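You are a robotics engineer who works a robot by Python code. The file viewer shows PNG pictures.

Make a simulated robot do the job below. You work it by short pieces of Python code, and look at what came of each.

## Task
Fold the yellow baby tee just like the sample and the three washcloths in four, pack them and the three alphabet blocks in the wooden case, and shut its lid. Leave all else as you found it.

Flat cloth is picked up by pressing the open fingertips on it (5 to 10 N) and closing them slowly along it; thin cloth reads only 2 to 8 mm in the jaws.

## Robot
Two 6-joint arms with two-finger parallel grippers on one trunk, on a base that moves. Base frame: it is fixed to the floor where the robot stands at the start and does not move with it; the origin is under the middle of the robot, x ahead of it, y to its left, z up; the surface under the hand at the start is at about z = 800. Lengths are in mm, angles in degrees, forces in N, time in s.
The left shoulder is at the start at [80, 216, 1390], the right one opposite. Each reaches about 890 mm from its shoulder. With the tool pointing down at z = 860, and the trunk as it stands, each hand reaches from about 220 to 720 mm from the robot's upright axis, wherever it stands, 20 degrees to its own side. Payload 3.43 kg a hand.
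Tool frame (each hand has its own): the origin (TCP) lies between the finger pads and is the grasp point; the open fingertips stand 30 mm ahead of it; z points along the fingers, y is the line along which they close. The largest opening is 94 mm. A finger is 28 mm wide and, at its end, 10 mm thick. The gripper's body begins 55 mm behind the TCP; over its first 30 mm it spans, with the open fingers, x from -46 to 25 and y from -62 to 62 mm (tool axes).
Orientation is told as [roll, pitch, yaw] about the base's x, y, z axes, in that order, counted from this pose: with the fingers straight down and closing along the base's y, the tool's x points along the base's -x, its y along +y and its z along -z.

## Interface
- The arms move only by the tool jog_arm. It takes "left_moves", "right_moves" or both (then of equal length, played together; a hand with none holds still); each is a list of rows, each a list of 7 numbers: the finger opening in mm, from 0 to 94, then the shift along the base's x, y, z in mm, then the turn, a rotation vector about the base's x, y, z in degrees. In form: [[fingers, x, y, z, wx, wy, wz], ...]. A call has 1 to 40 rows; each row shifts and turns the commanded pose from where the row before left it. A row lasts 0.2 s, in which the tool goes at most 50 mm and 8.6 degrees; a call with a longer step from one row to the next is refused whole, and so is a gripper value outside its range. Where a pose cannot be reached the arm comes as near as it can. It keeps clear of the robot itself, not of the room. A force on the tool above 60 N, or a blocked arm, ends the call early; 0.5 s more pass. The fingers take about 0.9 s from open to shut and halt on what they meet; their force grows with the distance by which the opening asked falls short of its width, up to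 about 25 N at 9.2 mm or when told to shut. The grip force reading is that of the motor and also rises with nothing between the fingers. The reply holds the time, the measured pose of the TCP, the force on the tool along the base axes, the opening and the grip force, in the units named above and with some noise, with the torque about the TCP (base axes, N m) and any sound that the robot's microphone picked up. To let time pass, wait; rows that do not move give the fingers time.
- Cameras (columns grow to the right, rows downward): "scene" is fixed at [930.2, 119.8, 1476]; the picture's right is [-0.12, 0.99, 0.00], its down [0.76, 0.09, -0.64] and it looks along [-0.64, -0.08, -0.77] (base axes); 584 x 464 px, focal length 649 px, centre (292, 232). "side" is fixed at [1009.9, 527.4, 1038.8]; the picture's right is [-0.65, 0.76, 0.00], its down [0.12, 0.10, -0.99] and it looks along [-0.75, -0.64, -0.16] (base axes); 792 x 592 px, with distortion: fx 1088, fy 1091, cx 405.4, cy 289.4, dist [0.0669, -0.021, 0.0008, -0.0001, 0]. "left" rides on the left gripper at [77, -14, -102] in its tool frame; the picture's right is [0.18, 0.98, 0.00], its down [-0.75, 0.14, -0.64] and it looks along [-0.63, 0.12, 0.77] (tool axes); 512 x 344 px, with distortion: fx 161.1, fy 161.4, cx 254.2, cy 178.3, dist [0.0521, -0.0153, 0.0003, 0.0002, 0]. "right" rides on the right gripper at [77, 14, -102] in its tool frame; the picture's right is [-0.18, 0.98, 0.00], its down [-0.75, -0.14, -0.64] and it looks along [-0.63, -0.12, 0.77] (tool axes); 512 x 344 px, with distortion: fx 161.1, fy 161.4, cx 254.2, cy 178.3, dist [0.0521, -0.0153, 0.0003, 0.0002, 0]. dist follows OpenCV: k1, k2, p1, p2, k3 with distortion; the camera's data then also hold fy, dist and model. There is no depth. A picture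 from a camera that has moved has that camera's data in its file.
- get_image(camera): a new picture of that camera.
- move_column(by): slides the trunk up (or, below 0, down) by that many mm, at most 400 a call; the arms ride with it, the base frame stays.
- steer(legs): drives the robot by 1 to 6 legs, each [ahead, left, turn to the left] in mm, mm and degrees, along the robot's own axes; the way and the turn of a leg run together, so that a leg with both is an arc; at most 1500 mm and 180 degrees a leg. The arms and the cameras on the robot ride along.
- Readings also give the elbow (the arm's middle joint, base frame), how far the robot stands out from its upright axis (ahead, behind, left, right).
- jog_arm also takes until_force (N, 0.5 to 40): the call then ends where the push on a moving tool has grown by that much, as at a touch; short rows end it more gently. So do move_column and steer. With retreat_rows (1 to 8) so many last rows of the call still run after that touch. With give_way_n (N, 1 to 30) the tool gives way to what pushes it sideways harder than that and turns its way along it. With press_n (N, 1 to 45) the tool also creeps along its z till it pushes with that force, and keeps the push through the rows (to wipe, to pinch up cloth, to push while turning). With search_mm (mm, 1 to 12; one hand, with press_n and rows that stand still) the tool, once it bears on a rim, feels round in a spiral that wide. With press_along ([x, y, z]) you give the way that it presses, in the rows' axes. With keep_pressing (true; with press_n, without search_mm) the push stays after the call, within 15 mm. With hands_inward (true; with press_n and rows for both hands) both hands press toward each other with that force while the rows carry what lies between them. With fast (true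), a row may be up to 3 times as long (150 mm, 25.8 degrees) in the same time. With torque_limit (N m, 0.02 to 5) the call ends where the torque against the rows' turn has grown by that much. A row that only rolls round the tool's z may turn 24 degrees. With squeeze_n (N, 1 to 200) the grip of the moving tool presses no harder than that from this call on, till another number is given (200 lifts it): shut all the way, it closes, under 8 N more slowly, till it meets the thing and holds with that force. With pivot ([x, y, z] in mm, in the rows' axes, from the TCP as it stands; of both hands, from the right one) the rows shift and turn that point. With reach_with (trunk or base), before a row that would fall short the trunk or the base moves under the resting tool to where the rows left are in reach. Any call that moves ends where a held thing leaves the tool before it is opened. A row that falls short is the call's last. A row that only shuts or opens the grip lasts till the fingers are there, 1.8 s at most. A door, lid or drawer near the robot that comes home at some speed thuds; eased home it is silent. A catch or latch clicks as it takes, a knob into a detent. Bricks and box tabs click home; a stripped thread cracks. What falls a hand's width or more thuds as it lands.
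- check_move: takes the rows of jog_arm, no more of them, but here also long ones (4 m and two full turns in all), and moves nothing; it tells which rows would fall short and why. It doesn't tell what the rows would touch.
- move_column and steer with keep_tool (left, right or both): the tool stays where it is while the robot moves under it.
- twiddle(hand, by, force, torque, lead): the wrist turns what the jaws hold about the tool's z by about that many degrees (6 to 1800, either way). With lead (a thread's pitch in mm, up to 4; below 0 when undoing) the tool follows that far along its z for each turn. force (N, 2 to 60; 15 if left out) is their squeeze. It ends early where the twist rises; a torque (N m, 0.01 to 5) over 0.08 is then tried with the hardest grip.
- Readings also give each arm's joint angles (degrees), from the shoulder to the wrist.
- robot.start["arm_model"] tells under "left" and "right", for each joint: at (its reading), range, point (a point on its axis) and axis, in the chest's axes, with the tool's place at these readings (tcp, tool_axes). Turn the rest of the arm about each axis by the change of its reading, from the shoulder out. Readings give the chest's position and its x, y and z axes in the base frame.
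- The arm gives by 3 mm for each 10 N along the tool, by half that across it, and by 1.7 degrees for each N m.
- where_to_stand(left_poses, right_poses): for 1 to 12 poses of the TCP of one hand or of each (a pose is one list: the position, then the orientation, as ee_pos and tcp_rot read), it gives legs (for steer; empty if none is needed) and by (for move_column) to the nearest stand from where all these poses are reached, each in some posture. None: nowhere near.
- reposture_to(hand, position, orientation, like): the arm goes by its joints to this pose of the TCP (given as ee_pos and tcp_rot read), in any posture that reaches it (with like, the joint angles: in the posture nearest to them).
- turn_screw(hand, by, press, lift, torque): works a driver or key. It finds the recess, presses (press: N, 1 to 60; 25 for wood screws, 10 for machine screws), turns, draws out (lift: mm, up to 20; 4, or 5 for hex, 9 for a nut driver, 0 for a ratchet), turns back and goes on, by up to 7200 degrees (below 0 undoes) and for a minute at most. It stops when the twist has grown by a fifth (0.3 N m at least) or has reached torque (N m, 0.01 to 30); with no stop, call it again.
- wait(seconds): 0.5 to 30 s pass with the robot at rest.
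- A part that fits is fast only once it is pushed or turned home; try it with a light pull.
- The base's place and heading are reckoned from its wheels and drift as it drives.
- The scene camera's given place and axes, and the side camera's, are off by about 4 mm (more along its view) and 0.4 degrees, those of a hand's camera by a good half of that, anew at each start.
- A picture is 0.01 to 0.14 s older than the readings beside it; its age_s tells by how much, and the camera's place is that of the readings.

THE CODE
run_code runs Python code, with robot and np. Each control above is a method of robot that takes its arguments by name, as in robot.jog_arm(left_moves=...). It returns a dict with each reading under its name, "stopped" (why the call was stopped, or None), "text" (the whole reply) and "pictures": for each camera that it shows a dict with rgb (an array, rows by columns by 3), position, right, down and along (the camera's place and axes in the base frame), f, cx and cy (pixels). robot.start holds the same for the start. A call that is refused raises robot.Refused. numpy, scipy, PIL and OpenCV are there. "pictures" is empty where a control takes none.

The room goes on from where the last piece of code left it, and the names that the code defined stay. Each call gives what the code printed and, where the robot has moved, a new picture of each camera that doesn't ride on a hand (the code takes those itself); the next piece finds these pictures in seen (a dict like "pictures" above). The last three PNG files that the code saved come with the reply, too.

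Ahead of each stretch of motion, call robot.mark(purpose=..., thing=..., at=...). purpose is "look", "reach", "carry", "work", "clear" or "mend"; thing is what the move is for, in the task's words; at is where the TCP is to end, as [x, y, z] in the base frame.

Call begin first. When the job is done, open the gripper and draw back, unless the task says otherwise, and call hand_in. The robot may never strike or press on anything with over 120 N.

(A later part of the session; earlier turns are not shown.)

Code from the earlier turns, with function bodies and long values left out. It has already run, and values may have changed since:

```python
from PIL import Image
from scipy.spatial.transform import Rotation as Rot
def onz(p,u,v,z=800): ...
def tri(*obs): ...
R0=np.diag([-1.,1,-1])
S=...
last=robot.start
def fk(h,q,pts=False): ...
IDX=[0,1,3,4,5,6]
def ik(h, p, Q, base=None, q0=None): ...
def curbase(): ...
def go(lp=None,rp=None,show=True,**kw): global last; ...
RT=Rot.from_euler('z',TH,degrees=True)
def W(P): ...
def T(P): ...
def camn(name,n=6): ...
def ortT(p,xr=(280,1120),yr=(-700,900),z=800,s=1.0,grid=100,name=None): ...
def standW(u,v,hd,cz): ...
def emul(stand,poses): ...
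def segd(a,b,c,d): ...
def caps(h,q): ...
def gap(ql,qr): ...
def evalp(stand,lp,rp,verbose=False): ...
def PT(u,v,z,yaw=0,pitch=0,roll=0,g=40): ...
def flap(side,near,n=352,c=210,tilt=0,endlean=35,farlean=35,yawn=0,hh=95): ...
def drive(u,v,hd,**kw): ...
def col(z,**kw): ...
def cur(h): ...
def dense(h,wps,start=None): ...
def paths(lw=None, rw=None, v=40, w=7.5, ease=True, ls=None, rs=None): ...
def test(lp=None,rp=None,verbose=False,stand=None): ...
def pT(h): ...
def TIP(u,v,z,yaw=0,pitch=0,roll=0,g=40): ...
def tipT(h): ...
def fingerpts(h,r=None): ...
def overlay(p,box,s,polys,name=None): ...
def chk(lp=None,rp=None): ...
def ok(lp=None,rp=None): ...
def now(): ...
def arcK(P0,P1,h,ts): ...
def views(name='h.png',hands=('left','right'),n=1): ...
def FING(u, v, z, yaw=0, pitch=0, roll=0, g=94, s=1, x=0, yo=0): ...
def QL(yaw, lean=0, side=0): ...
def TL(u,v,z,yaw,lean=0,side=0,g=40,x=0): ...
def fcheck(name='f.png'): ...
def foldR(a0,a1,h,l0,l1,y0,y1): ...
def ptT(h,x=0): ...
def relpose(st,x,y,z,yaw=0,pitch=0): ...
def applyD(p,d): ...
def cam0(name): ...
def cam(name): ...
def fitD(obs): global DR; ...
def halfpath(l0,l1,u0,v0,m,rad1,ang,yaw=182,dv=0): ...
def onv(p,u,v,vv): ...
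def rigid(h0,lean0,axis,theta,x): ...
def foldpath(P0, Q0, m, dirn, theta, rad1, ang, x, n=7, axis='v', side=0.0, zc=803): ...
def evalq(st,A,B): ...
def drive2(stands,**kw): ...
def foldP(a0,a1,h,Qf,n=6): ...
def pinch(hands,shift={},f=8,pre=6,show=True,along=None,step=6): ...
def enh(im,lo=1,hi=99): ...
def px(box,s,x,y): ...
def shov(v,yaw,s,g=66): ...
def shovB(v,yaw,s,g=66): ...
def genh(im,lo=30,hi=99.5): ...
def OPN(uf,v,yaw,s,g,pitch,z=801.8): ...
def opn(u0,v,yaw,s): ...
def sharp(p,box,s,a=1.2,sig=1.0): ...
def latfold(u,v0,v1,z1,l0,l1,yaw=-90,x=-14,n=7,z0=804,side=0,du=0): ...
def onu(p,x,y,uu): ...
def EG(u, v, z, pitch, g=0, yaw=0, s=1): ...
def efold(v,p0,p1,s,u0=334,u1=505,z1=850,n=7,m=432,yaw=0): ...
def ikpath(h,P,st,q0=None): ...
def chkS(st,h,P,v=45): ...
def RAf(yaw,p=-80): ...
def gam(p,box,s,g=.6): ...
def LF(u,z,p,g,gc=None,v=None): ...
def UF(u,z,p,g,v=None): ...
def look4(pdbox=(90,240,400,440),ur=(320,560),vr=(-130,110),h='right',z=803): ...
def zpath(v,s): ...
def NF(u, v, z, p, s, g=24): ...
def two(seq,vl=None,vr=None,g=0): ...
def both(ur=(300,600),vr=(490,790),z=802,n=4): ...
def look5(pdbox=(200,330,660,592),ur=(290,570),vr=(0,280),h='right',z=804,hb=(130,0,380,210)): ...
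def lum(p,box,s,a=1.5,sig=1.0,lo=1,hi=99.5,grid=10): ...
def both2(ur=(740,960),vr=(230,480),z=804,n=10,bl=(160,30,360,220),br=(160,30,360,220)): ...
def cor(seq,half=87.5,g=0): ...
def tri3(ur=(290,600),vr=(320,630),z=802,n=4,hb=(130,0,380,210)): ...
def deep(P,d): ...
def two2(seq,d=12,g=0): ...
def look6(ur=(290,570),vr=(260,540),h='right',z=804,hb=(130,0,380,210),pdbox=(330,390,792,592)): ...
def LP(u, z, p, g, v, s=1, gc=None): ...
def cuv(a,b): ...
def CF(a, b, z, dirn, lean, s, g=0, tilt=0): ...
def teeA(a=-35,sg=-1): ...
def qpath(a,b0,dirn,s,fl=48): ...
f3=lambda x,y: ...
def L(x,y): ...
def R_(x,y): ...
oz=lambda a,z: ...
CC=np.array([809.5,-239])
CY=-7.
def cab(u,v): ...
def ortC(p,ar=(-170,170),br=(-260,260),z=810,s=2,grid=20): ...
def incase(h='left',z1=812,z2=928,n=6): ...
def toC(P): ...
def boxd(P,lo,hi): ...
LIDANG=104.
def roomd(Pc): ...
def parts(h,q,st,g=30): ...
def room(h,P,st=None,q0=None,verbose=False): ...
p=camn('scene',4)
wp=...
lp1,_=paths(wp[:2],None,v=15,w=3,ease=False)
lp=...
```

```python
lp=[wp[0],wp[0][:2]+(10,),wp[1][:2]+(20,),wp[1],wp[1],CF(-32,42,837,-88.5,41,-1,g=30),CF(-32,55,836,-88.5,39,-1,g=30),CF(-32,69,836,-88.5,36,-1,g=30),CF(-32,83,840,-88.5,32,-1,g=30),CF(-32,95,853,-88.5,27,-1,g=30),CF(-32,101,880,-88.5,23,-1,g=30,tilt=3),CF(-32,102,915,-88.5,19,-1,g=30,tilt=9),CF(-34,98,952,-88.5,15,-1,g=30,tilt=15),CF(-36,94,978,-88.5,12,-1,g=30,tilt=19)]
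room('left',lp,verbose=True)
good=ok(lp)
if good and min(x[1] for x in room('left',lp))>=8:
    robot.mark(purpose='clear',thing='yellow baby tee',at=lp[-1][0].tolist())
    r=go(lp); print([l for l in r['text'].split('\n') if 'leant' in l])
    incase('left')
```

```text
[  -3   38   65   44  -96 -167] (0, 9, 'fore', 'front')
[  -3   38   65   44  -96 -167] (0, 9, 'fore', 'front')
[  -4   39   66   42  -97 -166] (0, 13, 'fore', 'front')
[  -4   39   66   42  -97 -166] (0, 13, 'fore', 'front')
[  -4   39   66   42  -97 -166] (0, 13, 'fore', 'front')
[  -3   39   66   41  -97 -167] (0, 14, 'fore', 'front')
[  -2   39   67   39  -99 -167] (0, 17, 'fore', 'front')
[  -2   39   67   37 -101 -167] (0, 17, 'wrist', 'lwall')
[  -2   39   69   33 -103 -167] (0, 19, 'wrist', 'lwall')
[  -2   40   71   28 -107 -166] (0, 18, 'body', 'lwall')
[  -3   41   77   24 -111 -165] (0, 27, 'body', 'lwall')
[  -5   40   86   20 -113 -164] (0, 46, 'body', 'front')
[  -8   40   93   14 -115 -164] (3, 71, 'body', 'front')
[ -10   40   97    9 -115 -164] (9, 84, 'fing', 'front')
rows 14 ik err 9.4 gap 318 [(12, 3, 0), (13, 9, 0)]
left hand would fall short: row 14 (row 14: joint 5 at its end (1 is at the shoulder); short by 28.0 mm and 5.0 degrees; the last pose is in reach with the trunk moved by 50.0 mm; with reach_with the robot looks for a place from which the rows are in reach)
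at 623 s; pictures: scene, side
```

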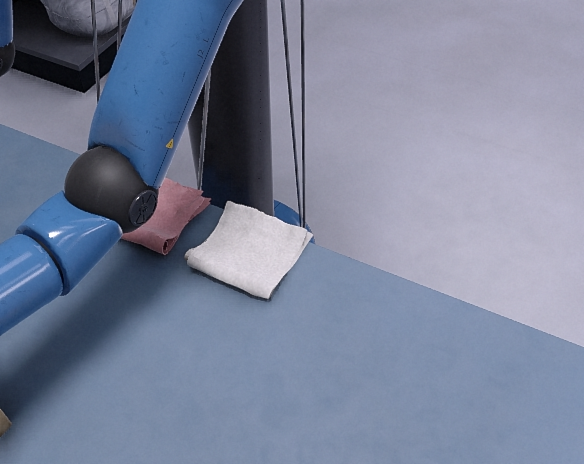

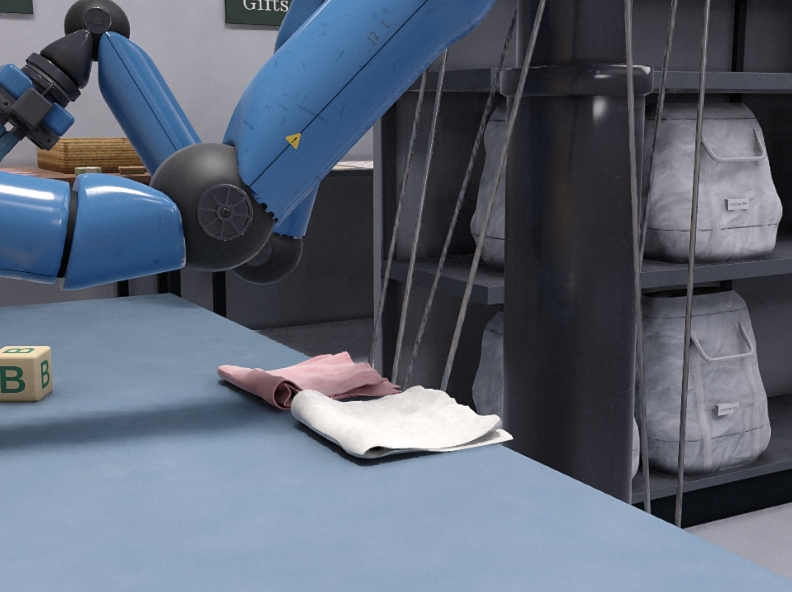

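```python
lp=lp[:10]+[CF(-32,101,880,-88.5,23,-1,g=30,tilt=5),CF(-32,102,915,-88.5,19,-1,g=30,tilt=12),CF(-33,99,950,-88.5,16,-1,g=30,tilt=19),CF(-34,96,968,-88.5,14,-1,g=30,tilt=25)]
R_=room('left',lp,verbose=True)
good=ok(lp)
if good and min(x[1] for x in R_)>=8:
    robot.mark(purpose='clear',thing='yellow baby tee',at=lp[-1][0].tolist())
    r=go(lp); print([l for l in r['text'].split('\n') if 'leant' in l])
    incase('left')
```

```text
[  -3   38   65   44  -96 -167] (0, 9, 'fore', 'front')
[  -3   38   65   44  -96 -167] (0, 9, 'fore', 'front')
[  -4   39   66   42  -97 -166] (0, 13, 'fore', 'front')
[  -4   39   66   42  -97 -166] (0, 13, 'fore', 'front')
[  -4   39   66   42  -97 -166] (0, 13, 'fore', 'front')
[  -3   39   66   41  -97 -167] (0, 14, 'fore', 'front')
[  -2   39   67   39  -99 -167] (0, 17, 'fore', 'front')
[  -2   39   67   37 -101 -167] (0, 17, 'wrist', 'lwall')
[  -2   39   69   33 -103 -167] (0, 19, 'wrist', 'lwall')
[  -2   40   71   28 -107 -166] (0, 18, 'body', 'lwall')
[  -3   39   79   24 -110 -165] (0, 26, 'body', 'lwall')
[  -5   38   89   19 -112 -165] (0, 42, 'body', 'front')
[  -7   38   97   14 -112 -165] (0, 64, 'body', 'front')
[  -9   36  102   10 -111 -166] (0, 76, 'body', 'front')
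rows 14 ik err 0.0 gap 319 []
t 626.3 stopped None base [80.4, -168.1, -27.2] chest [79.3, -169.7, 1230.6]
  left [688.8, -378.6, 988.1] [15.4, 24.3, 156.0] F [1.7, 0.1, -0.4] w 30.9 gf 0.1 q [-8.8, 35.3, 0.0, 102.9, 11.0, -111.1, -165.0]
  right [347.1, -678.4, 982.7] [-43.0, 0.3, 68.7] F [0.1, 1.4, 1.7] w 5.1 gf 5.9 q [26.9, 8.4, 0.0, 141.2, 22.9, -109.9, -107.2]
['the left forearm leant on something, up to 32 N']
at 626 s; hardest press of base, trunk or arm so far: 32 N; pictures: scene, side, a.png
```

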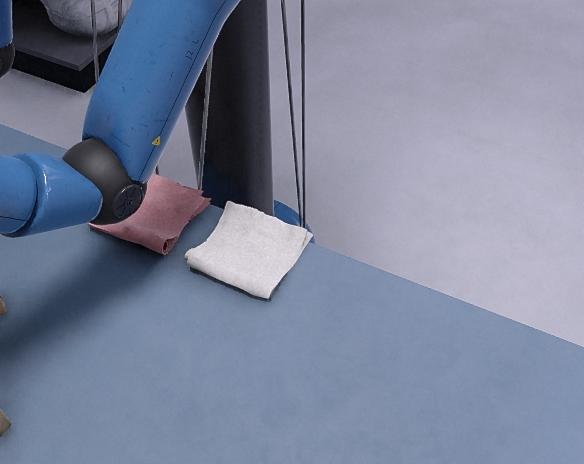

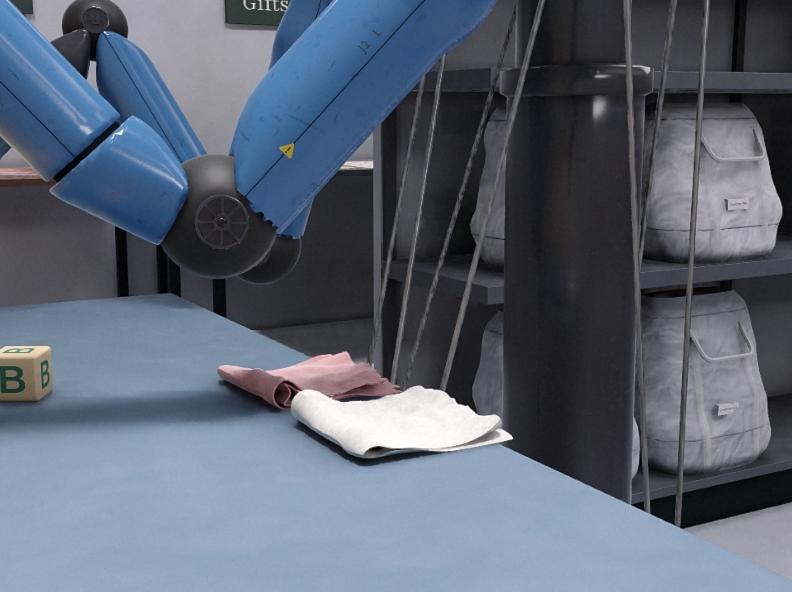

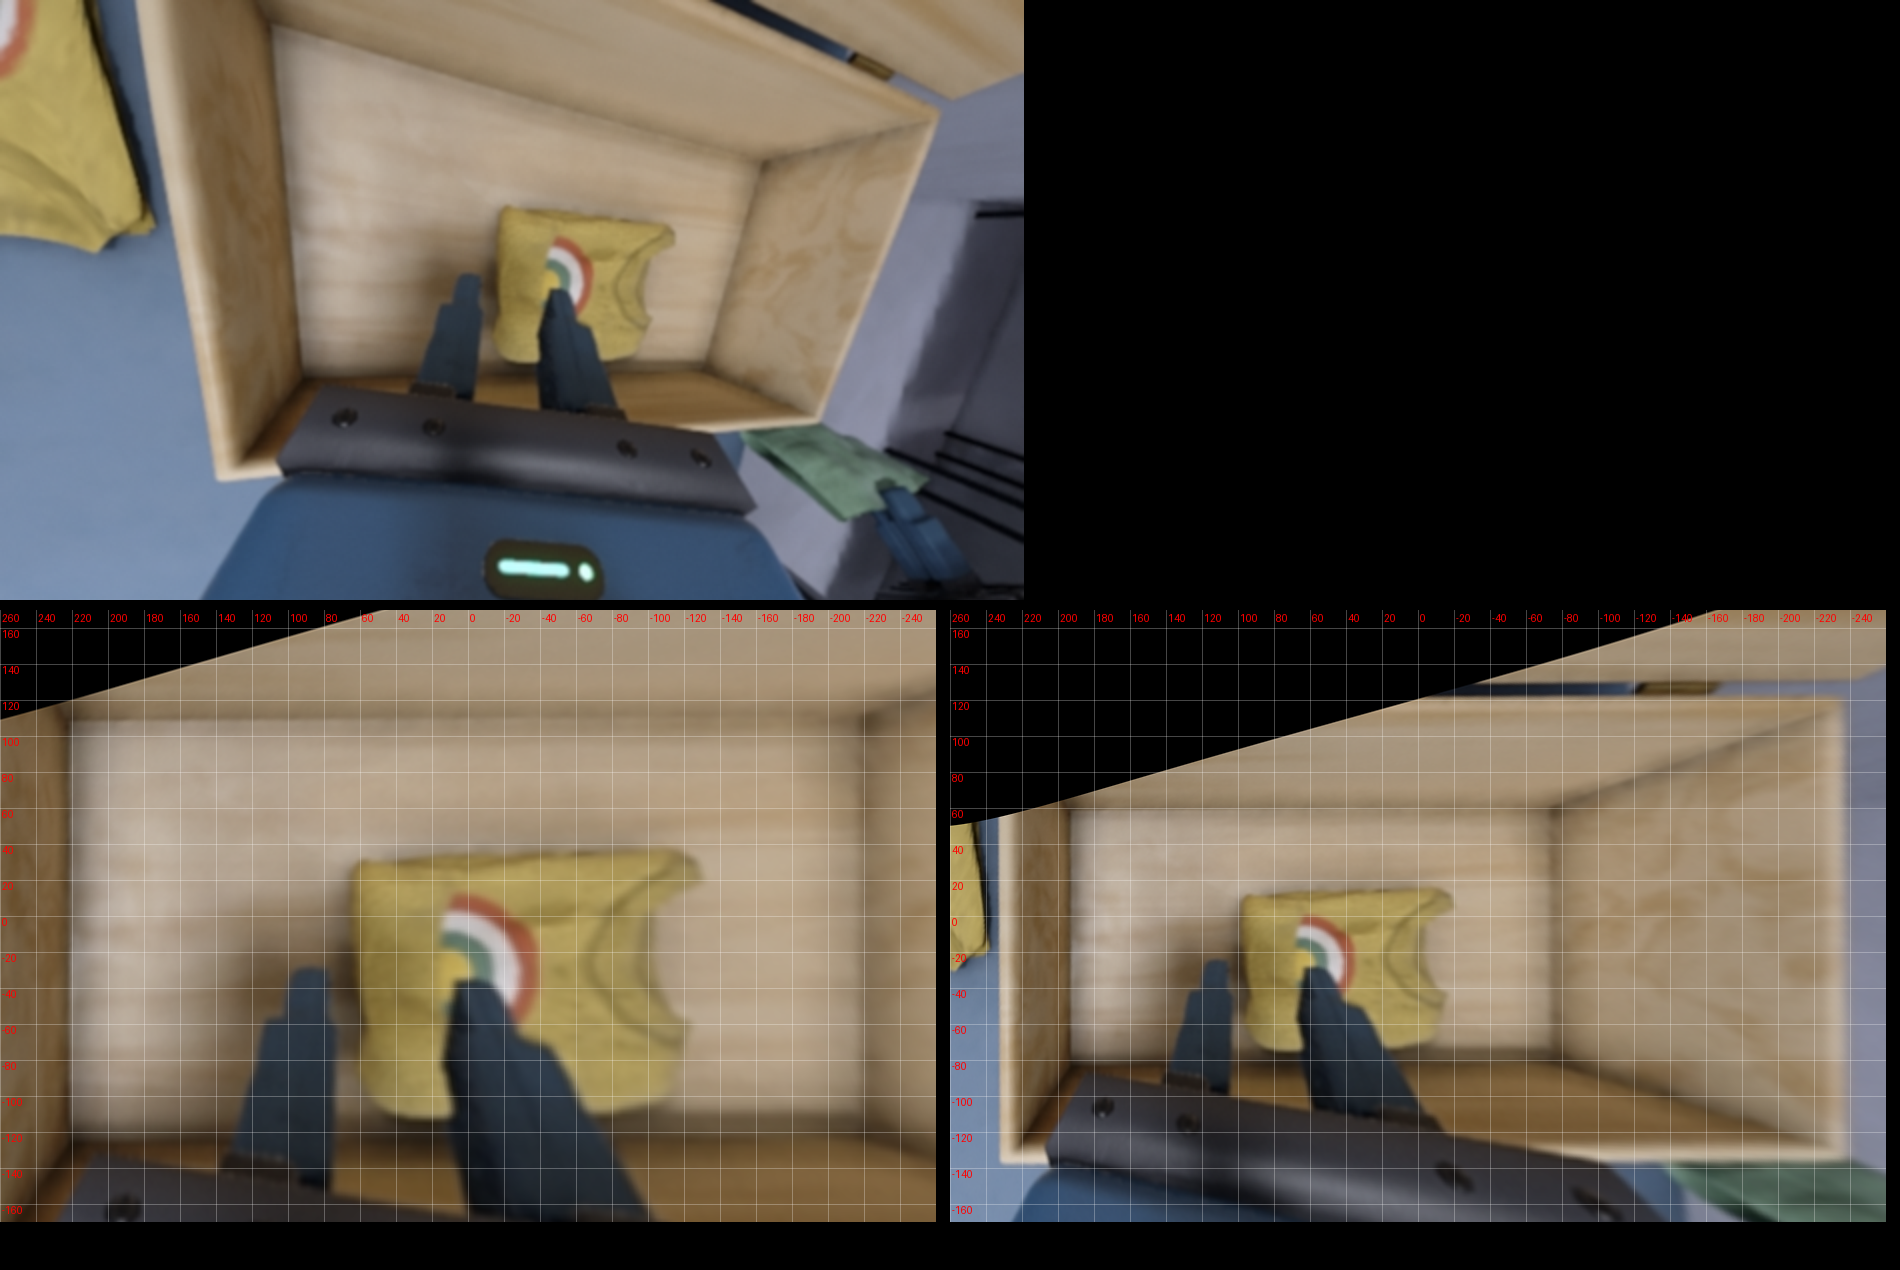

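```python
pL=camn('left',6); pR=camn('right',6)
im=Image.new('RGB',(1536,2000))
im.paste(Image.fromarray(pL['rgb']).resize((1536,1032),Image.BICUBIC),(0,0)); im.paste(Image.fromarray(pR['rgb']).resize((1536,1032),Image.BICUBIC).crop((0,0,1536,960)),(0,1032)); im.save('a.png')
print(tipT('right'),tipT('left'))
```

```text
[ 574.2 -524.2  961.5] [ 786.9 -135.8  961.7]
at 626 s; hardest press of base, trunk or arm so far: 32 N; pictures: a.png
```

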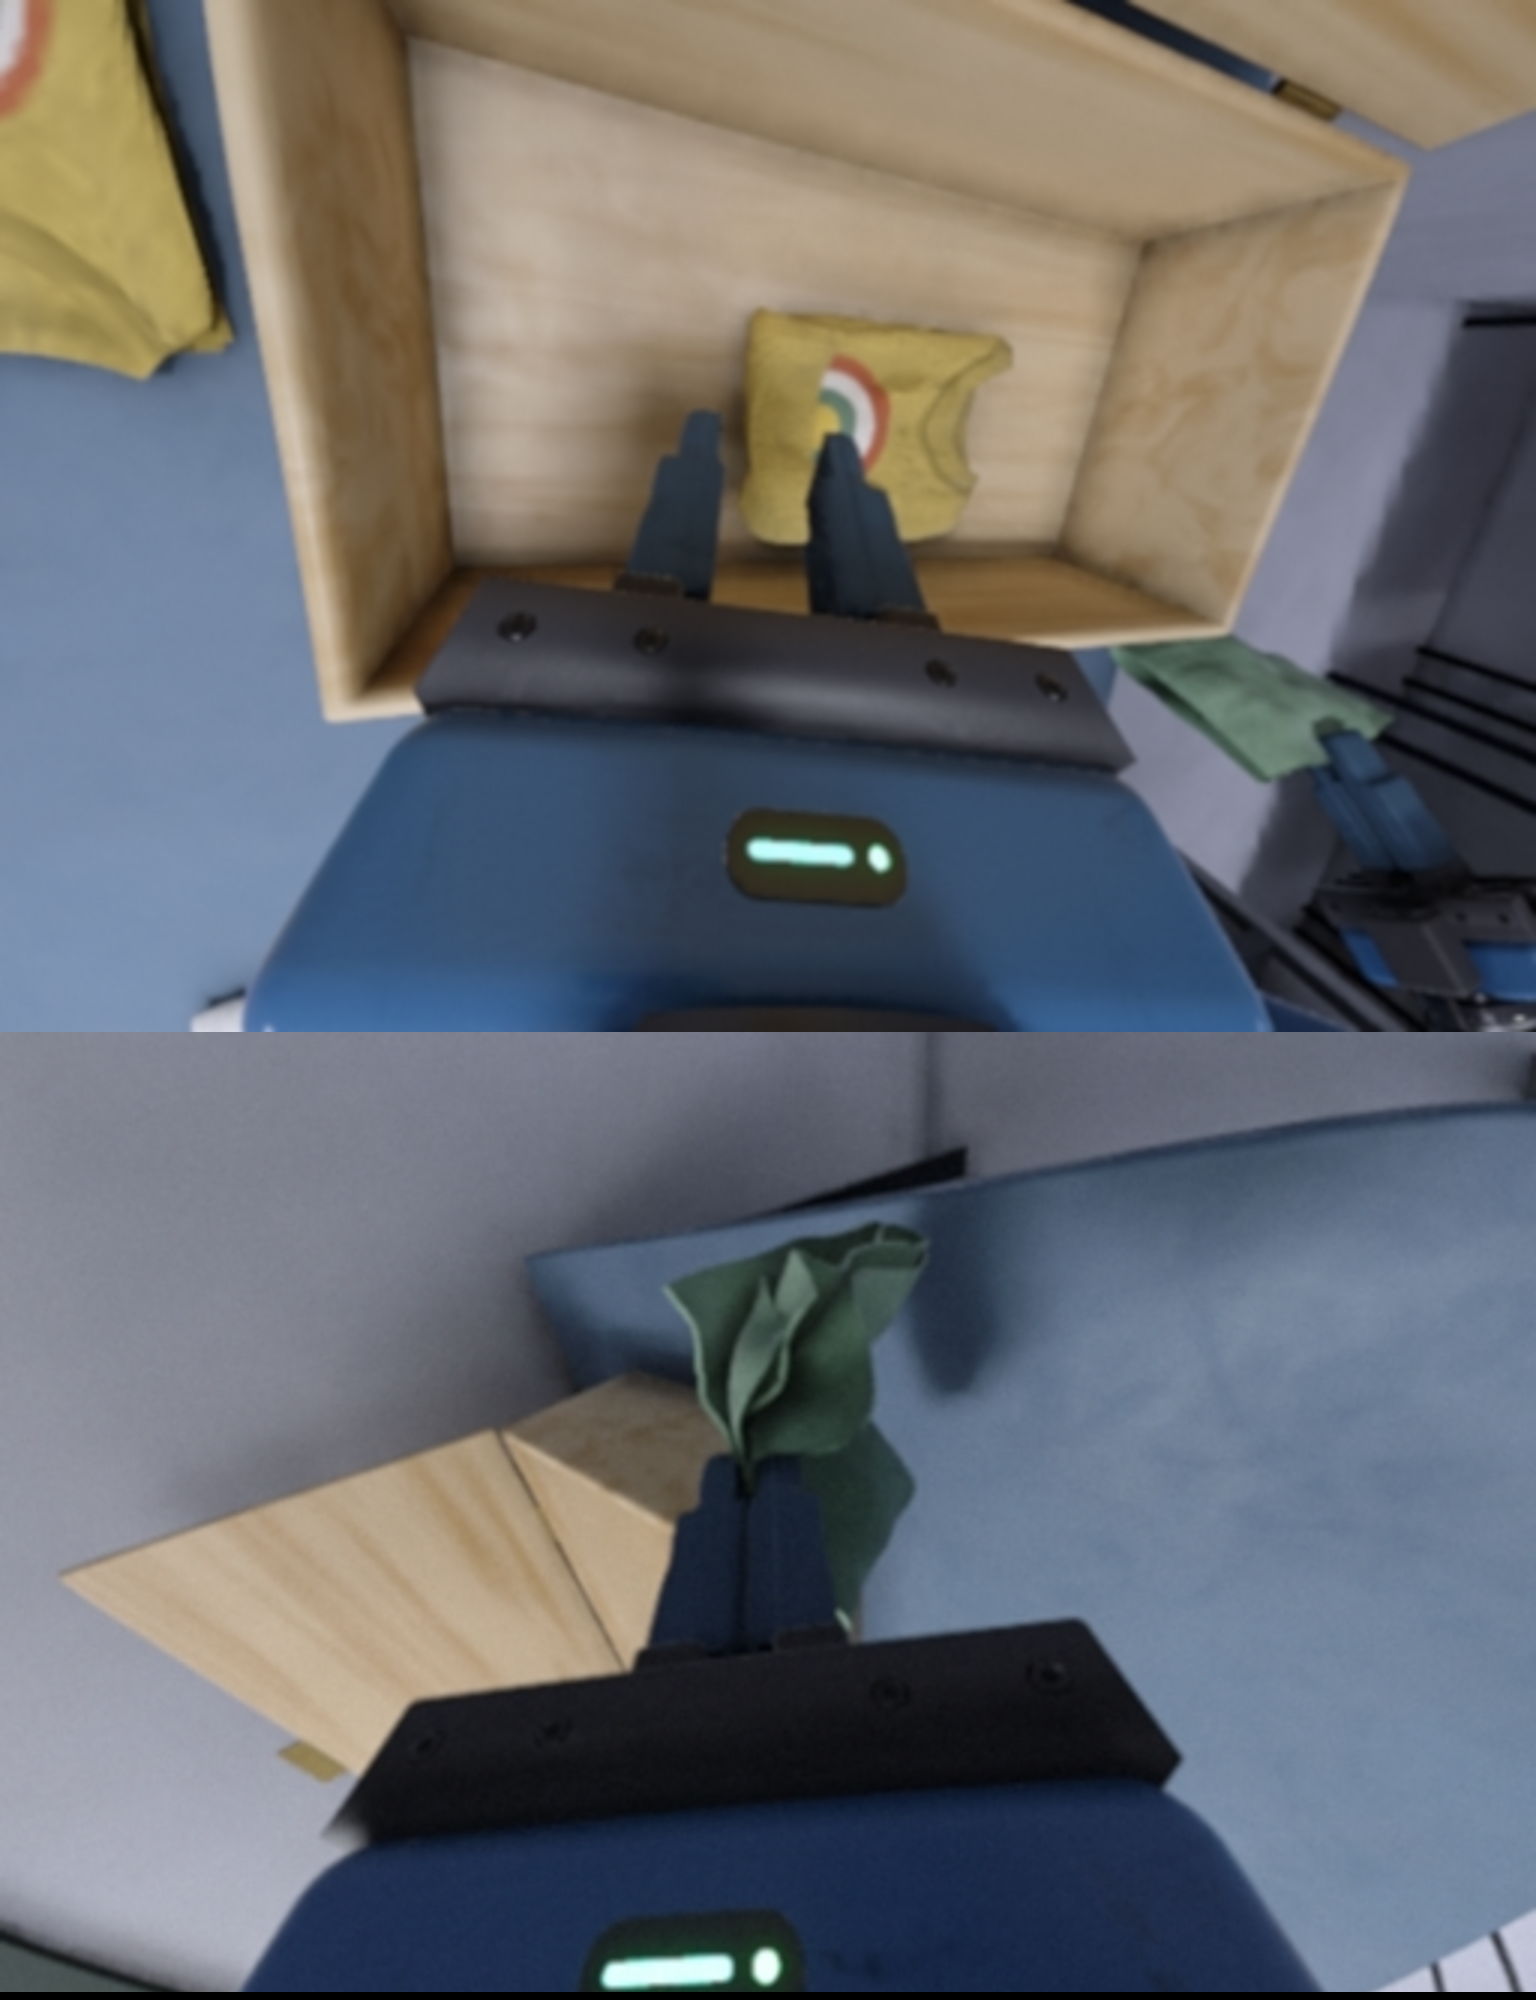

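```python
f3=lambda x,y:((x+.5)/3-.5,(y+.5)/3-.5)
X,e=tri((pL,)+f3(1410,172),(pR,)+f3(503,401)); print('back right rim',toC(X).round(1),e)
X,e=tri((pL,)+f3(1430,150),(pR,)+f3(495,398)); print('lid low right',toC(X).round(1),e)
for z in(810,814):
    print(z,[toC(onz(pL,*f3(*q),z))[0,:2].round(0).tolist() for q in[(408,38),(1143,245),(1060,548),(453,565)]])
for z in(928,935):
    print(z,[toC(onz(pL,*f3(*q),z))[0,:2].round(0).tolist() for q in[(1410,172),(1230,632),(325,720),(362,693),(1396,182)]])
print('crease R',onv(pR,*f3(925,213),-580),'crease L',onv(pR,*f3(912,455),-457))
for st in [(132,-132,-7.7,1230),(135,-60,-7.7,1230),(135,-60,-7.7,1270),(135,-40,-3,1260)]:
    s_=standW(*st); print(st)
    P=[CF(a,150,z,0,l,1) for a,z,l in[(85,1050,35),(88,935,28),(66,895,26),(30,860,28),(3,835,30)]]
    print(' green',room('right',P,s_,[0,30,0,70,0,-90,-90]))
```

```text
back right rim [[ 118.6 -230.6  933.4]] [2.9, 2.9]
lid low right [[ 127.1 -232.2  936.4]] [2.0, 2.0]
810 [[108.0, 222.0], [110.0, -220.0], [-116.0, -227.0], [-125.0, 222.0]]
814 [[107.0, 221.0], [108.0, -215.0], [-115.0, -222.0], [-124.0, 221.0]]
928 [[120.0, -236.0], [-134.0, -239.0], [-136.0, 232.0], [-127.0, 222.0], [114.0, -227.0]]
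935 [[114.0, -221.0], [-129.0, -224.0], [-132.0, 229.0], [-123.0, 219.0], [108.0, -213.0]]
crease R [ 529.2 -580.   942.7] crease L [ 589.7 -457.   846. ]
(132, -132, -7.7, 1230)
 green [(0, 64, 'fing', 'lid'), (1, 26, 'fing', 'back'), (3, 25, 'body', 'lwall'), (27, 10, 'body', 'lwall'), (44, -2, 'wrist', 'lwall')]
(135, -60, -7.7, 1230)
 green [(0, 64, 'fing', 'lid'), (0, 26, 'fing', 'back'), (0, 27, 'body', 'lwall'), (0, 25, 'body', 'lwall'), (0, 10, 'wrist', 'front')]
(135, -60, -7.7, 1270)
 green [(0, 64, 'fing', 'lid'), (0, 26, 'fing', 'back'), (0, 27, 'body', 'lwall'), (0, 25, 'body', 'lwall'), (0, 10, 'wrist', 'front')]
(135, -40, -3, 1260)
 green [(0, 64, 'fing', 'lid'), (0, 26, 'fing', 'back'), (0, 27, 'body', 'lwall'), (0, 25, 'body', 'lwall'), (0, 10, 'wrist', 'front')]
at 626 s; hardest press of base, trunk or arm so far: 32 N; pictures: none, as the robot has not moved
```

```python
HA=124.
def roomd(Pc):
    D={'front':boxd(Pc,(-131.5,-229.5,800),(-122,229.5,935)),'back':boxd(Pc,(110,-229.5,800),(120,229.5,935)),
       'lwall':boxd(Pc,(-131.5,220,800),(120,229.5,935)),'rwall':boxd(Pc,(-131.5,-229.5,800),(120,-220,935))}
    an=np.radians(LIDANG); e=np.array([-np.cos(an),0,np.sin(an)]); n=np.array([-np.sin(an),0,-np.cos(an)])
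    d=Pc-np.array([HA,0,937]); L=np.c_[d@e,d[:,1],d@n]
    D['lid']=boxd(L,(0,-233,-8),(262,233,2))
    return D
def BL(u,v,z,yaw,lean,g,spin=0):
    # block grip: wrist leans back against heading yaw; spin 0 = camera toward the robot
    Q=RT*Rot.from_euler('z',yaw,degrees=True)*Rot.from_euler('y',-lean,degrees=True)*Rot.from_euler('z',spin,degrees=True)
    return (W([u,v,z])-30*(Q.as_matrix()@R0)[:,2],Q,g)
s_=standW(135,-60,-7.7,1230)
print(Rot.from_matrix((RT.inv()*S['left']['R']).as_matrix()).as_euler('ZYZ',degrees=True))
for sp in(-170,-120,-60,0,60,120,170):
    print(sp,ikpath('left',[BL(740,150,960,-7,30,40,sp)],s_))
for l in(20,25,30,35):
    print(l,'A',room('left',[BL(717,390,812,-9,l,60)],s_,verbose=True),'C',room('left',[BL(888,440,812,-5,l,60)],s_,verbose=True))
    for b in(60,0,-62):
        print('   ',b,room('left',[BL(*cuv(76,b),826,CY,l,50)],s_),room('right',[BL(*cuv(76,b),826,CY,l,50)],s_))
    print('   B',room('right',[BL(602,-122,812,-27,l,60)],s_,verbose=True),room('left',[BL(602,-122,812,-27,l,60)],s_,verbose=True))
```

```text
[141.70374604  28.51649447  30.46155674]
-170 ([22], [[10, 23, 124, 6, -115, -172]])
-120 ([11], [[11, 23, 124, 6, -115, -126]])
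-60 ([11], [[11, 23, 124, 6, -115, -66]])
0 ([11], [[11, 23, 124, 6, -115, -6]])
60 ([479], [[47, 83, 147, 142, -115, -172]])
120 ([333], [[-3, 21, 128, 11, -115, -172]])
170 ([110], [[6, 22, 125, 6, -115, -172]])
[  41   23   96   14 -103  -37] (0, 56, 'upper', 'table')
[ 36  57  35  11 -75 -35] (0, 83, 'body', 'table')
20 A [(0, 56, 'upper', 'table')] C [(0, 83, 'body', 'table')]
    60 [(0, 20, 'body', 'back')] [(0, 20, 'body', 'back')]
    0 [(17, 33, 'fing', 'back')] [(0, 20, 'body', 'back')]
    -62 [(42, 16, 'cam', 'front')] [(0, 20, 'body', 'back')]
[ -38   13  112  -18 -112   48] (0, 29, 'upper', 'table')
[ -31    8  118   -4 -106   10] (0, 21, 'upper', 'table')
   B [(0, 29, 'upper', 'table')] [(0, 21, 'upper', 'table')]
[  43   21   98   17 -100  -38] (0, 49, 'upper', 'table')
[ 37  51  44  14 -75 -36] (0, 76, 'cam', 'table')
25 A [(0, 49, 'upper', 'table')] C [(0, 76, 'cam', 'table')]
    60 [(0, 21, 'fing', 'back')] [(0, 21, 'fing', 'back')]
    0 [(5, 25, 'fing', 'back')] [(0, 21, 'fing', 'back')]
    -62 [(31, 17, 'cam', 'front')] [(0, 21, 'fing', 'back')]
[ -40   11  113  -23 -109   49] (0, 40, 'fore', 'table')
[ -31    5  120   -5 -101   10] (0, 17, 'upper', 'table')
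   B [(0, 40, 'fore', 'table')] [(0, 17, 'upper', 'table')]
[ 44  18 100  21 -96 -39] (0, 42, 'upper', 'table')
[ 38  47  50  18 -73 -37] (0, 65, 'cam', 'table')
30 A [(0, 42, 'upper', 'table')] C [(0, 65, 'cam', 'table')]
    60 [(0, 22, 'fing', 'back')] [(0, 22, 'fing', 'back')]
    0 [(0, 22, 'fing', 'back')] [(0, 22, 'fing', 'back')]
    -62 [(21, 18, 'cam', 'front')] [(0, 22, 'fing', 'back')]
[ -42    9  114  -27 -105   50] (0, 42, 'fore', 'table')
[-32   2 122  -6 -95  11] (0, 23, 'fore', 'table')
   B [(0, 42, 'fore', 'table')] [(0, 23, 'fore', 'table')]
[ 46  16 101  25 -92 -41] (0, 36, 'upper', 'table')
[ 39  44  55  21 -70 -38] (0, 52, 'cam', 'table')
35 A [(0, 36, 'upper', 'table')] C [(0, 52, 'cam', 'table')]
    60 [(0, 23, 'fing', 'back')] [(0, 22, 'fore', 'front')]
    0 [(0, 23, 'fing', 'back')] [(0, 19, 'fore', 'front')]
    -62 [(12, 19, 'cam', 'front')] [(0, 17, 'fore', 'front')]
[ -45    7  114  -32 -102   52] (0, 44, 'fore', 'table')
[-33  -2 124  -8 -88  11] (0, 31, 'fore', 'table')
   B [(0, 44, 'fore', 'table')] [(0, 31, 'fore', 'table')]
at 626 s; hardest press of base, trunk or arm so far: 32 N; pictures: none, as the robot has not moved
```

```python
qL=[10,23,0,100,6,-100,-6]; qR=[-20,30,0,70,0,-90,-90]
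for st in [(135,-60,-7.7,1275),(135,-70,-7.7,1275),(138,-70,-7.7,1295),(138,-70,-11,1285),(138,-70,-4,1285)]:
    s_=standW(*st); print(st)
    print(' green',room('right',[CF(a,150,z,0,l,1) for a,z,l in[(20,1060,40),(70,1000,33),(92,940,30),(70,912,27),(48,882,26),(22,855,26),(-2,836,27)]],s_,qR))
    print(' A',room('left',[BL(717,390,812,-9,20,60)],s_,qL),'C',room('left',[BL(888,440,812,-5,30,60)],s_,qL),' B',room('right',[BL(602,-122,812,-27,20,60)],s_,qR))
    for l in(30,35): print('  slots',l,[room('left',[BL(*cuv(76,b),826,CY,l,50)],s_,qL) for b in(60,0)],room('right',[BL(*cuv(76,-62),826,CY,l-8,50)],s_,qR))
```

```text
(135, -60, -7.7, 1275)
 green [(0, 123, 'fing', 'lid'), (0, 59, 'fing', 'lid'), (0, 14, 'fing', 'back'), (0, 31, 'fing', 'back'), (0, 24, 'body', 'lwall'), (0, 24, 'body', 'lwall'), (0, 13, 'body', 'front')]
 A [(0, 83, 'body', 'table')] C [(0, 65, 'cam', 'table')]  B [(0, 54, 'body', 'front')]
  slots 30 [[(0, 22, 'fing', 'back')], [(7, 27, 'fing', 'back')]] [(0, 21, 'fing', 'back')]
  slots 35 [[(0, 23, 'fing', 'back')], [(0, 23, 'fing', 'back')]] [(0, 22, 'fing', 'back')]
(135, -70, -7.7, 1275)
 green [(0, 123, 'fing', 'lid'), (0, 59, 'fing', 'lid'), (0, 14, 'fing', 'back'), (0, 31, 'fing', 'back'), (0, 24, 'body', 'lwall'), (0, 24, 'body', 'lwall'), (0, 13, 'body', 'front')]
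 A [(0, 83, 'body', 'table')] C [(0, 65, 'cam', 'table')]  B [(0, 54, 'body', 'front')]
  slots 30 [[(0, 22, 'fing', 'back')], [(2, 23, 'fing', 'back')]] [(0, 21, 'fing', 'back')]
  slots 35 [[(0, 23, 'fing', 'back')], [(0, 23, 'fing', 'back')]] [(0, 22, 'fing', 'back')]
(138, -70, -7.7, 1295)
 green [(0, 123, 'fing', 'lid'), (0, 59, 'fing', 'lid'), (0, 14, 'fing', 'back'), (0, 31, 'fing', 'back'), (0, 24, 'body', 'lwall'), (0, 24, 'body', 'lwall'), (0, 13, 'body', 'front')]
 A [(0, 83, 'body', 'table')] C [(0, 65, 'cam', 'table')]  B [(0, 54, 'body', 'front')]
  slots 30 [[(0, 22, 'fing', 'back')], [(7, 27, 'fing', 'back')]] [(0, 21, 'fing', 'back')]
  slots 35 [[(0, 23, 'fing', 'back')], [(0, 23, 'fing', 'back')]] [(0, 22, 'fing', 'back')]
(138, -70, -11, 1285)
 green [(0, 123, 'fing', 'lid'), (0, 59, 'fing', 'lid'), (0, 14, 'fing', 'back'), (0, 31, 'fing', 'back'), (0, 24, 'body', 'lwall'), (0, 24, 'body', 'lwall'), (0, 13, 'body', 'front')]
 A [(0, 83, 'body', 'table')] C [(0, 65, 'cam', 'table')]  B [(0, 54, 'body', 'front')]
  slots 30 [[(0, 22, 'fing', 'back')], [(0, 22, 'fing', 'back')]] [(0, 21, 'fing', 'back')]
  slots 35 [[(0, 23, 'fing', 'back')], [(0, 23, 'fing', 'back')]] [(0, 22, 'fing', 'back')]
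(138, -70, -4, 1285)
 green [(0, 123, 'fing', 'lid'), (0, 59, 'fing', 'lid'), (0, 14, 'fing', 'back'), (0, 31, 'fing', 'back'), (0, 24, 'body', 'lwall'), (0, 24, 'body', 'lwall'), (0, 13, 'body', 'front')]
 A [(0, 83, 'body', 'table')] C [(0, 65, 'cam', 'table')]  B [(0, 54, 'body', 'front')]
  slots 30 [[(0, 22, 'fing', 'back')], [(16, 22, 'cam', 'front')]] [(0, 21, 'fing', 'back')]
  slots 35 [[(0, 23, 'fing', 'back')], [(7, 22, 'cam', 'front')]] [(0, 22, 'fing', 'back')]
at 626 s; hardest press of base, trunk or arm so far: 32 N; pictures: none, as the robot has not moved
```

```python
robot.mark(purpose='carry',thing='green washcloth',at=CF(70,150,1000,0,33,1)[0].tolist())
col(1280); drive(135,-68,-10)
print([l for l in last['text'].split('\n') if 'leant' in l or 'bump' in l])
print(tipT('left'),tipT('right'))
incase('left')
```

```text
t 627.5 stopped None base [80.4, -168.1, -27.2] chest [79.7, -169.8, 1278.9]
  left [688.8, -379.1, 1036.4] [15.4, 24.2, 155.9] F [0.0, 0.5, 0.9] w 30.9 gf 0.1 q [-8.8, 35.4, 0.0, 102.8, 11.0, -111.2, -164.9]
  right [347.4, -678.5, 1031.6] [-42.9, 0.3, 68.7] F [-0.3, 1.6, 1.7] w 5.1 gf 5.1 q [26.9, 8.6, 0.0, 141.2, 22.9, -110.1, -107.1]
t 629.4 stopped None base [100.9, -107.7, -29.5] chest [103.8, -109.3, 1278.9]
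  left [704.1, -342.8, 1037.0] [15.4, 24.2, 153.7] F [0.8, -0.9, 1.4] w 30.9 gf 0.0 q [-8.8, 35.4, 0.0, 102.8, 11.0, -111.2, -164.9]
  right [351.0, -628.4, 1032.3] [-43.0, 0.4, 66.4] F [0.4, 0.2, 1.4] w 5.1 gf 5.4 q [26.9, 8.6, 0.0, 141.3, 22.9, -110.1, -107.1]
stand [131. -68.] -10.0
[]
[ 789.   -97.4 1010.6] [ 561.  -476.8 1010.4]
at 631 s; hardest press of base, trunk or arm so far: 32 N; pictures: scene, side, a.png
```

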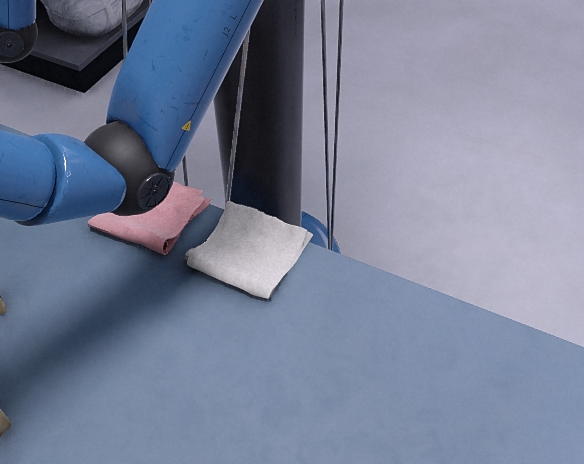

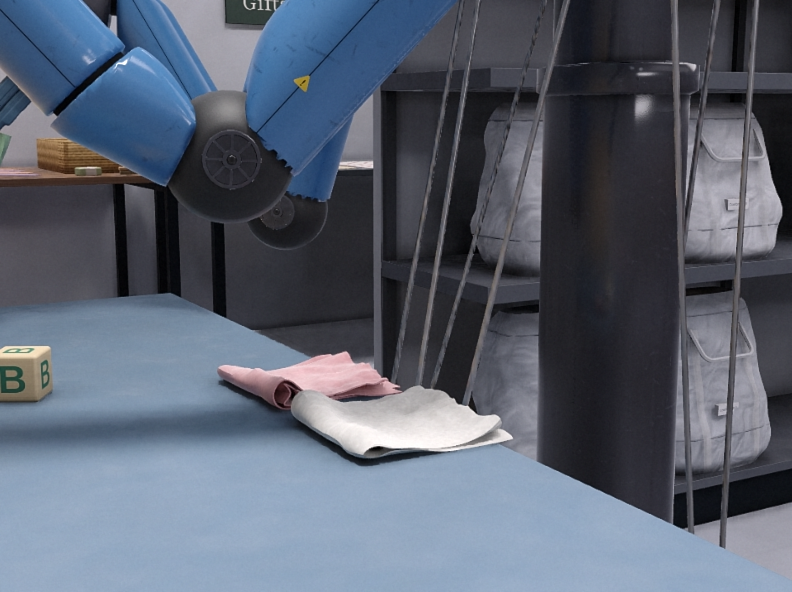

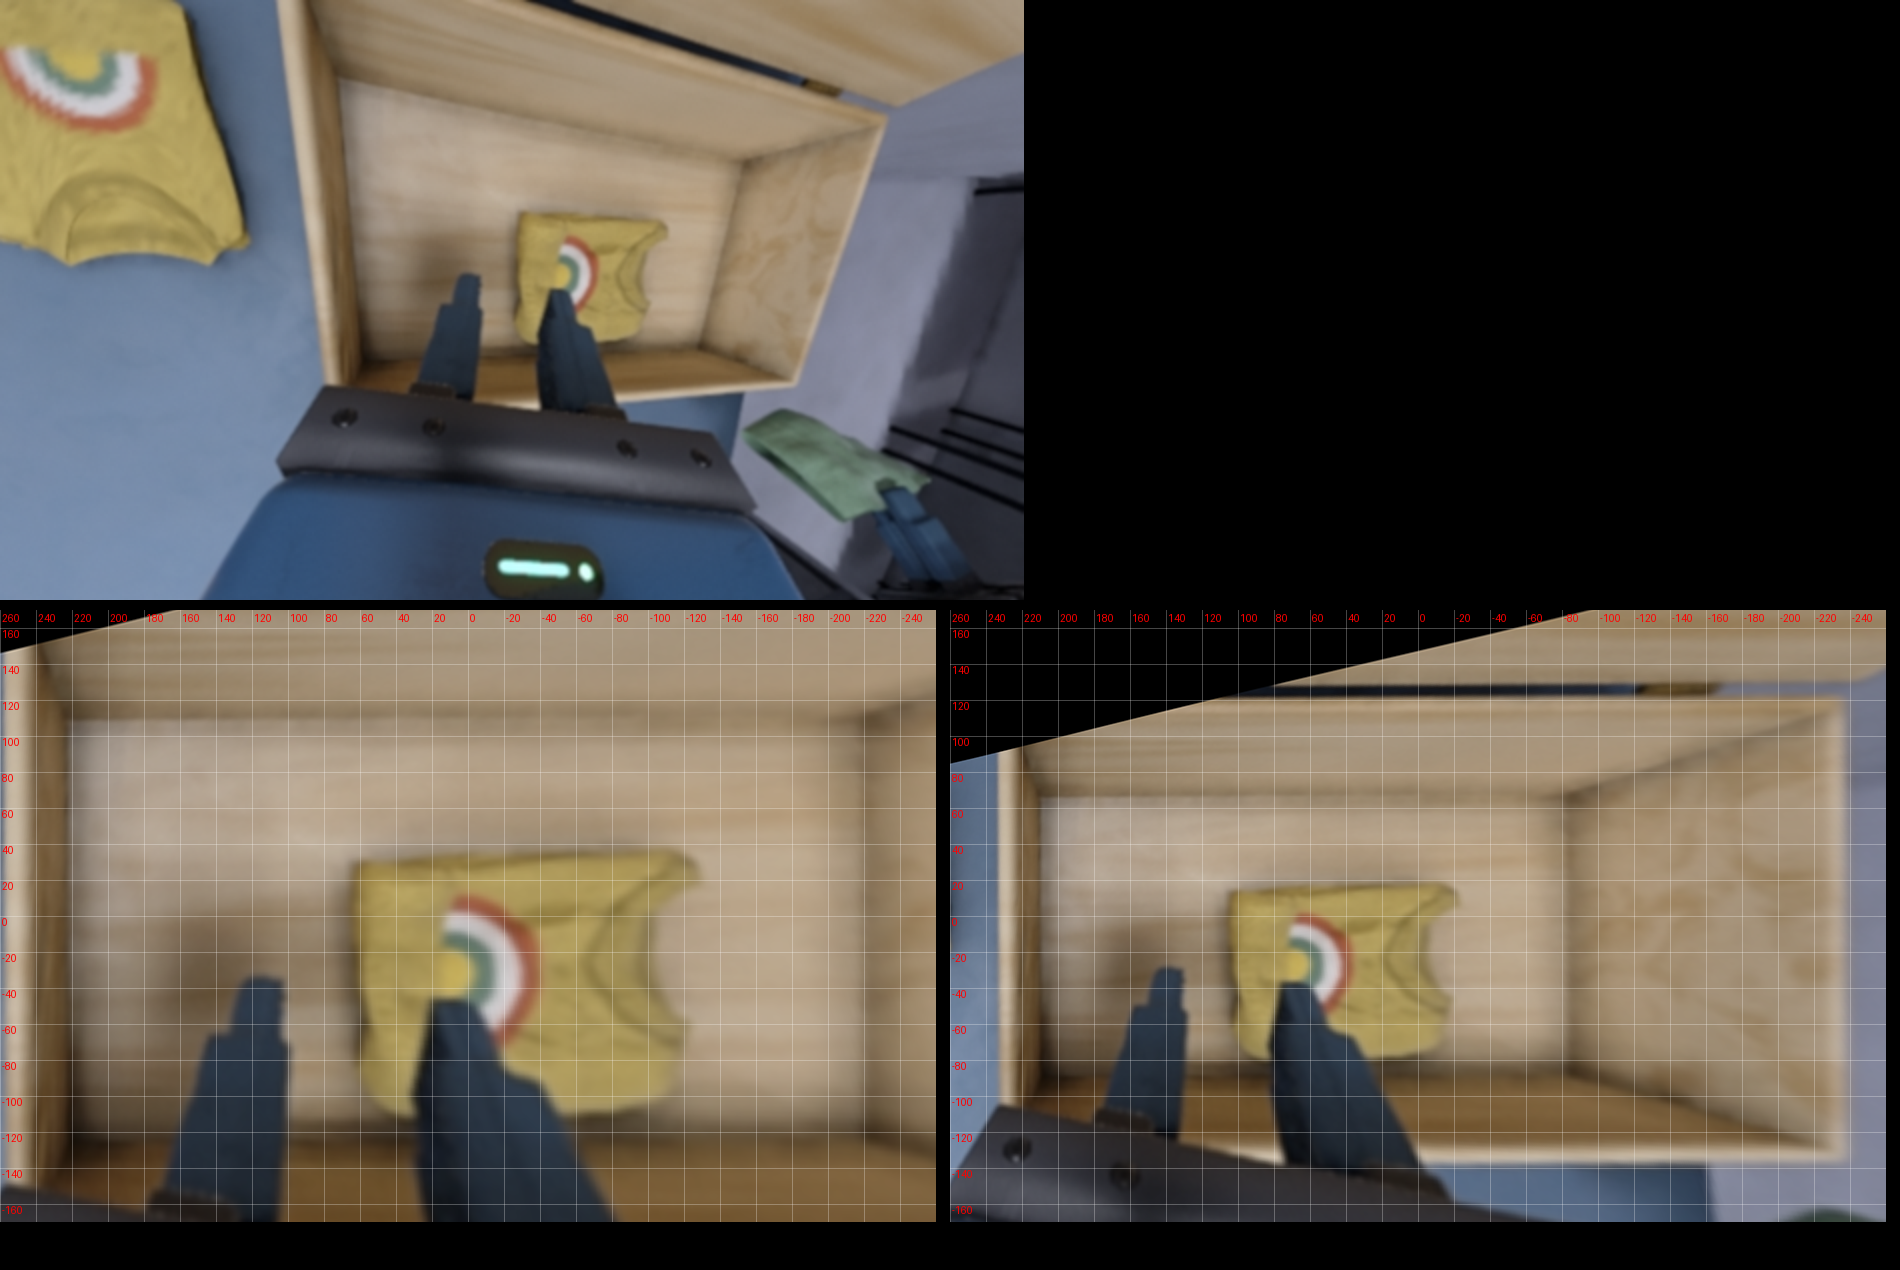

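```python
def leant(r=None): 
    return [l for l in (r or last)['text'].split('\n') if 'leant' in l or 'sound' in l or 'heard' in l]
def minroom(h,P,**k):
    R_=room(h,P,**k); i=int(np.argmin([x[1] for x in R_])); print(h,'room',i,R_[i],'maxerr',max(x[0] for x in R_)); return R_[i][1]
def safe(lp=None,rp=None,m=8):
    g=ok(lp,rp)
    for h,P in(('left',lp),('right',rp)):
        if P is not None: g&=minroom(h,P)>=m
    return g
lw=[BL(785,10,1003,-10,33,36,-145),BL(768,150,980,-8,34,46,-95),BL(735,290,940,-8,30,56,-45),BL(690,392,885,-9,22,64,0)]
rw=[BL(585,-420,1055,-6,49,0,90),BL(680,-285,1078,-7,49,0,90),CF(0,110,1062,0,41,1),CF(72,150,985,0,32,1)]
lp,rp=paths(lw,rw,v=42,w=8)
print(len(lp))
if safe(lp,rp):
    robot.mark(purpose='carry',thing='green washcloth',at=rp[-1][0].tolist())
    go(lp,rp); print(leant())
    incase('right')
    p=camn('left',4); im=Image.new('RGB',(1900,800)); im.paste(Image.fromarray(p['rgb']).resize((1024,688),Image.BICUBIC),(0,0)); im.paste(ortT(p,(640,940),(320,520),840,2.6,10),(1040,0)); im.save('b.png')
```

```text
24
rows 24 ik err 1.8 gap 274 []
right hand would fall short: row 5 (row 5: joint 3 at its end (1 is at the shoulder); short by 9.0 mm and 1.0 degrees; the last pose is in reach with the trunk moved by -100.0 mm; with reach_with the robot looks for a place from which the rows are in reach)
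left room 3 (0, 57, 'fing', 'lwall') maxerr 0
right room 23 (0, 53, 'fing', 'lid') maxerr 2
at 631 s; hardest press of base, trunk or arm so far: 32 N; pictures: scene, side
```

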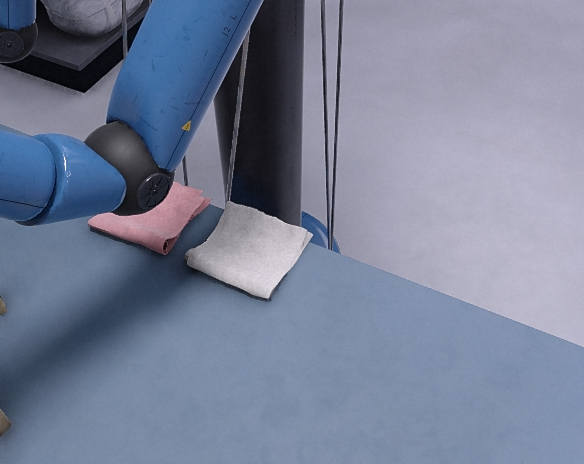

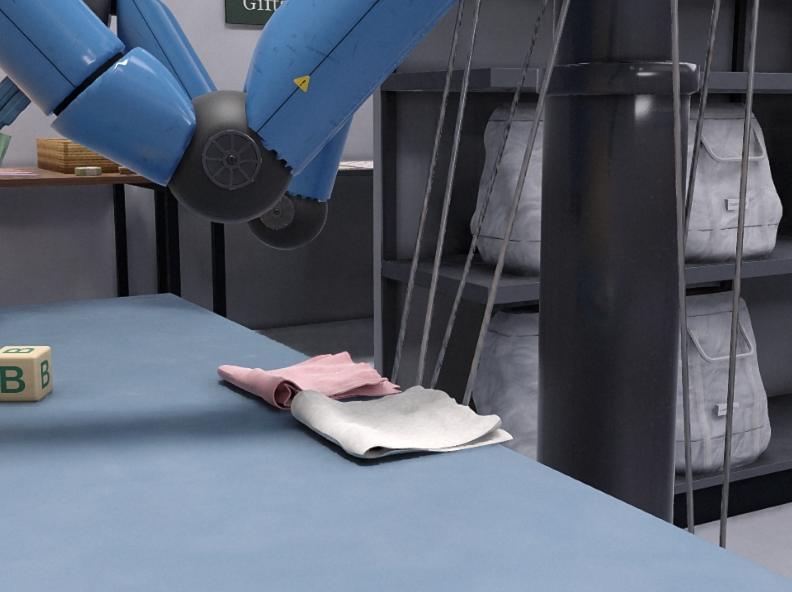

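```python
rw=[BL(615,-430,1058,-6,48,0,90),BL(705,-290,1076,-7,48,0,90),CF(5,110,1060,0,41,1),CF(72,150,985,0,32,1)]
lp,rp=paths(lw,rw,v=42,w=8)
print(len(lp),[np.round(toC(x[0]+30*(x[1].as_matrix()@R0)[:,2])[0]).tolist() for x in rp[:12]])
if safe(lp,rp):
    robot.mark(purpose='carry',thing='green washcloth',at=rp[-1][0].tolist())
    go(lp,rp); print(leant())
    incase('right')
    p=camn('left',4); im=Image.new('RGB',(1900,800)); im.paste(Image.fromarray(p['rgb']).resize((1024,688),Image.BICUBIC),(0,0)); im.paste(ortT(p,(640,940),(320,520),840,2.6,10),(1040,0)); im.save('b.png')
```

```text
24 [[-211.0, -261.0, 1019.0], [-201.0, -251.0, 1032.0], [-190.0, -239.0, 1043.0], [-179.0, -226.0, 1053.0], [-168.0, -211.0, 1059.0], [-158.0, -193.0, 1063.0], [-147.0, -172.0, 1067.0], [-137.0, -149.0, 1070.0], [-126.0, -125.0, 1073.0], [-115.0, -99.0, 1075.0], [-103.0, -74.0, 1076.0], [-90.0, -48.0, 1076.0]]
rows 24 ik err 0.0 gap 275 []
left room 3 (0, 57, 'fing', 'lwall') maxerr 0
right room 23 (0, 53, 'fing', 'lid') maxerr 0
t 636.6 stopped None base [100.7, -108.1, -29.5] chest [103.4, -110.2, 1279.0]
  left [771.0, 143.2, 912.9] [0.1, -21.8, -28.6] F [1.4, 0.8, -0.1] w 63.6 gf 0.1 q [47.9, 21.1, 0.0, 103.4, 16.6, -108.4, -39.5]
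  right [799.9, -386.7, 1010.3] [-32.0, 0.1, 63.6] F [-0.7, 2.0, 0.8] w 5.1 gf 5.4 q [-29.5, 57.0, 0.0, 52.5, -13.9, -80.6, -65.0]
[]
at 637 s; hardest press of base, trunk or arm so far: 32 N; pictures: scene, side, a.png, b.png
```

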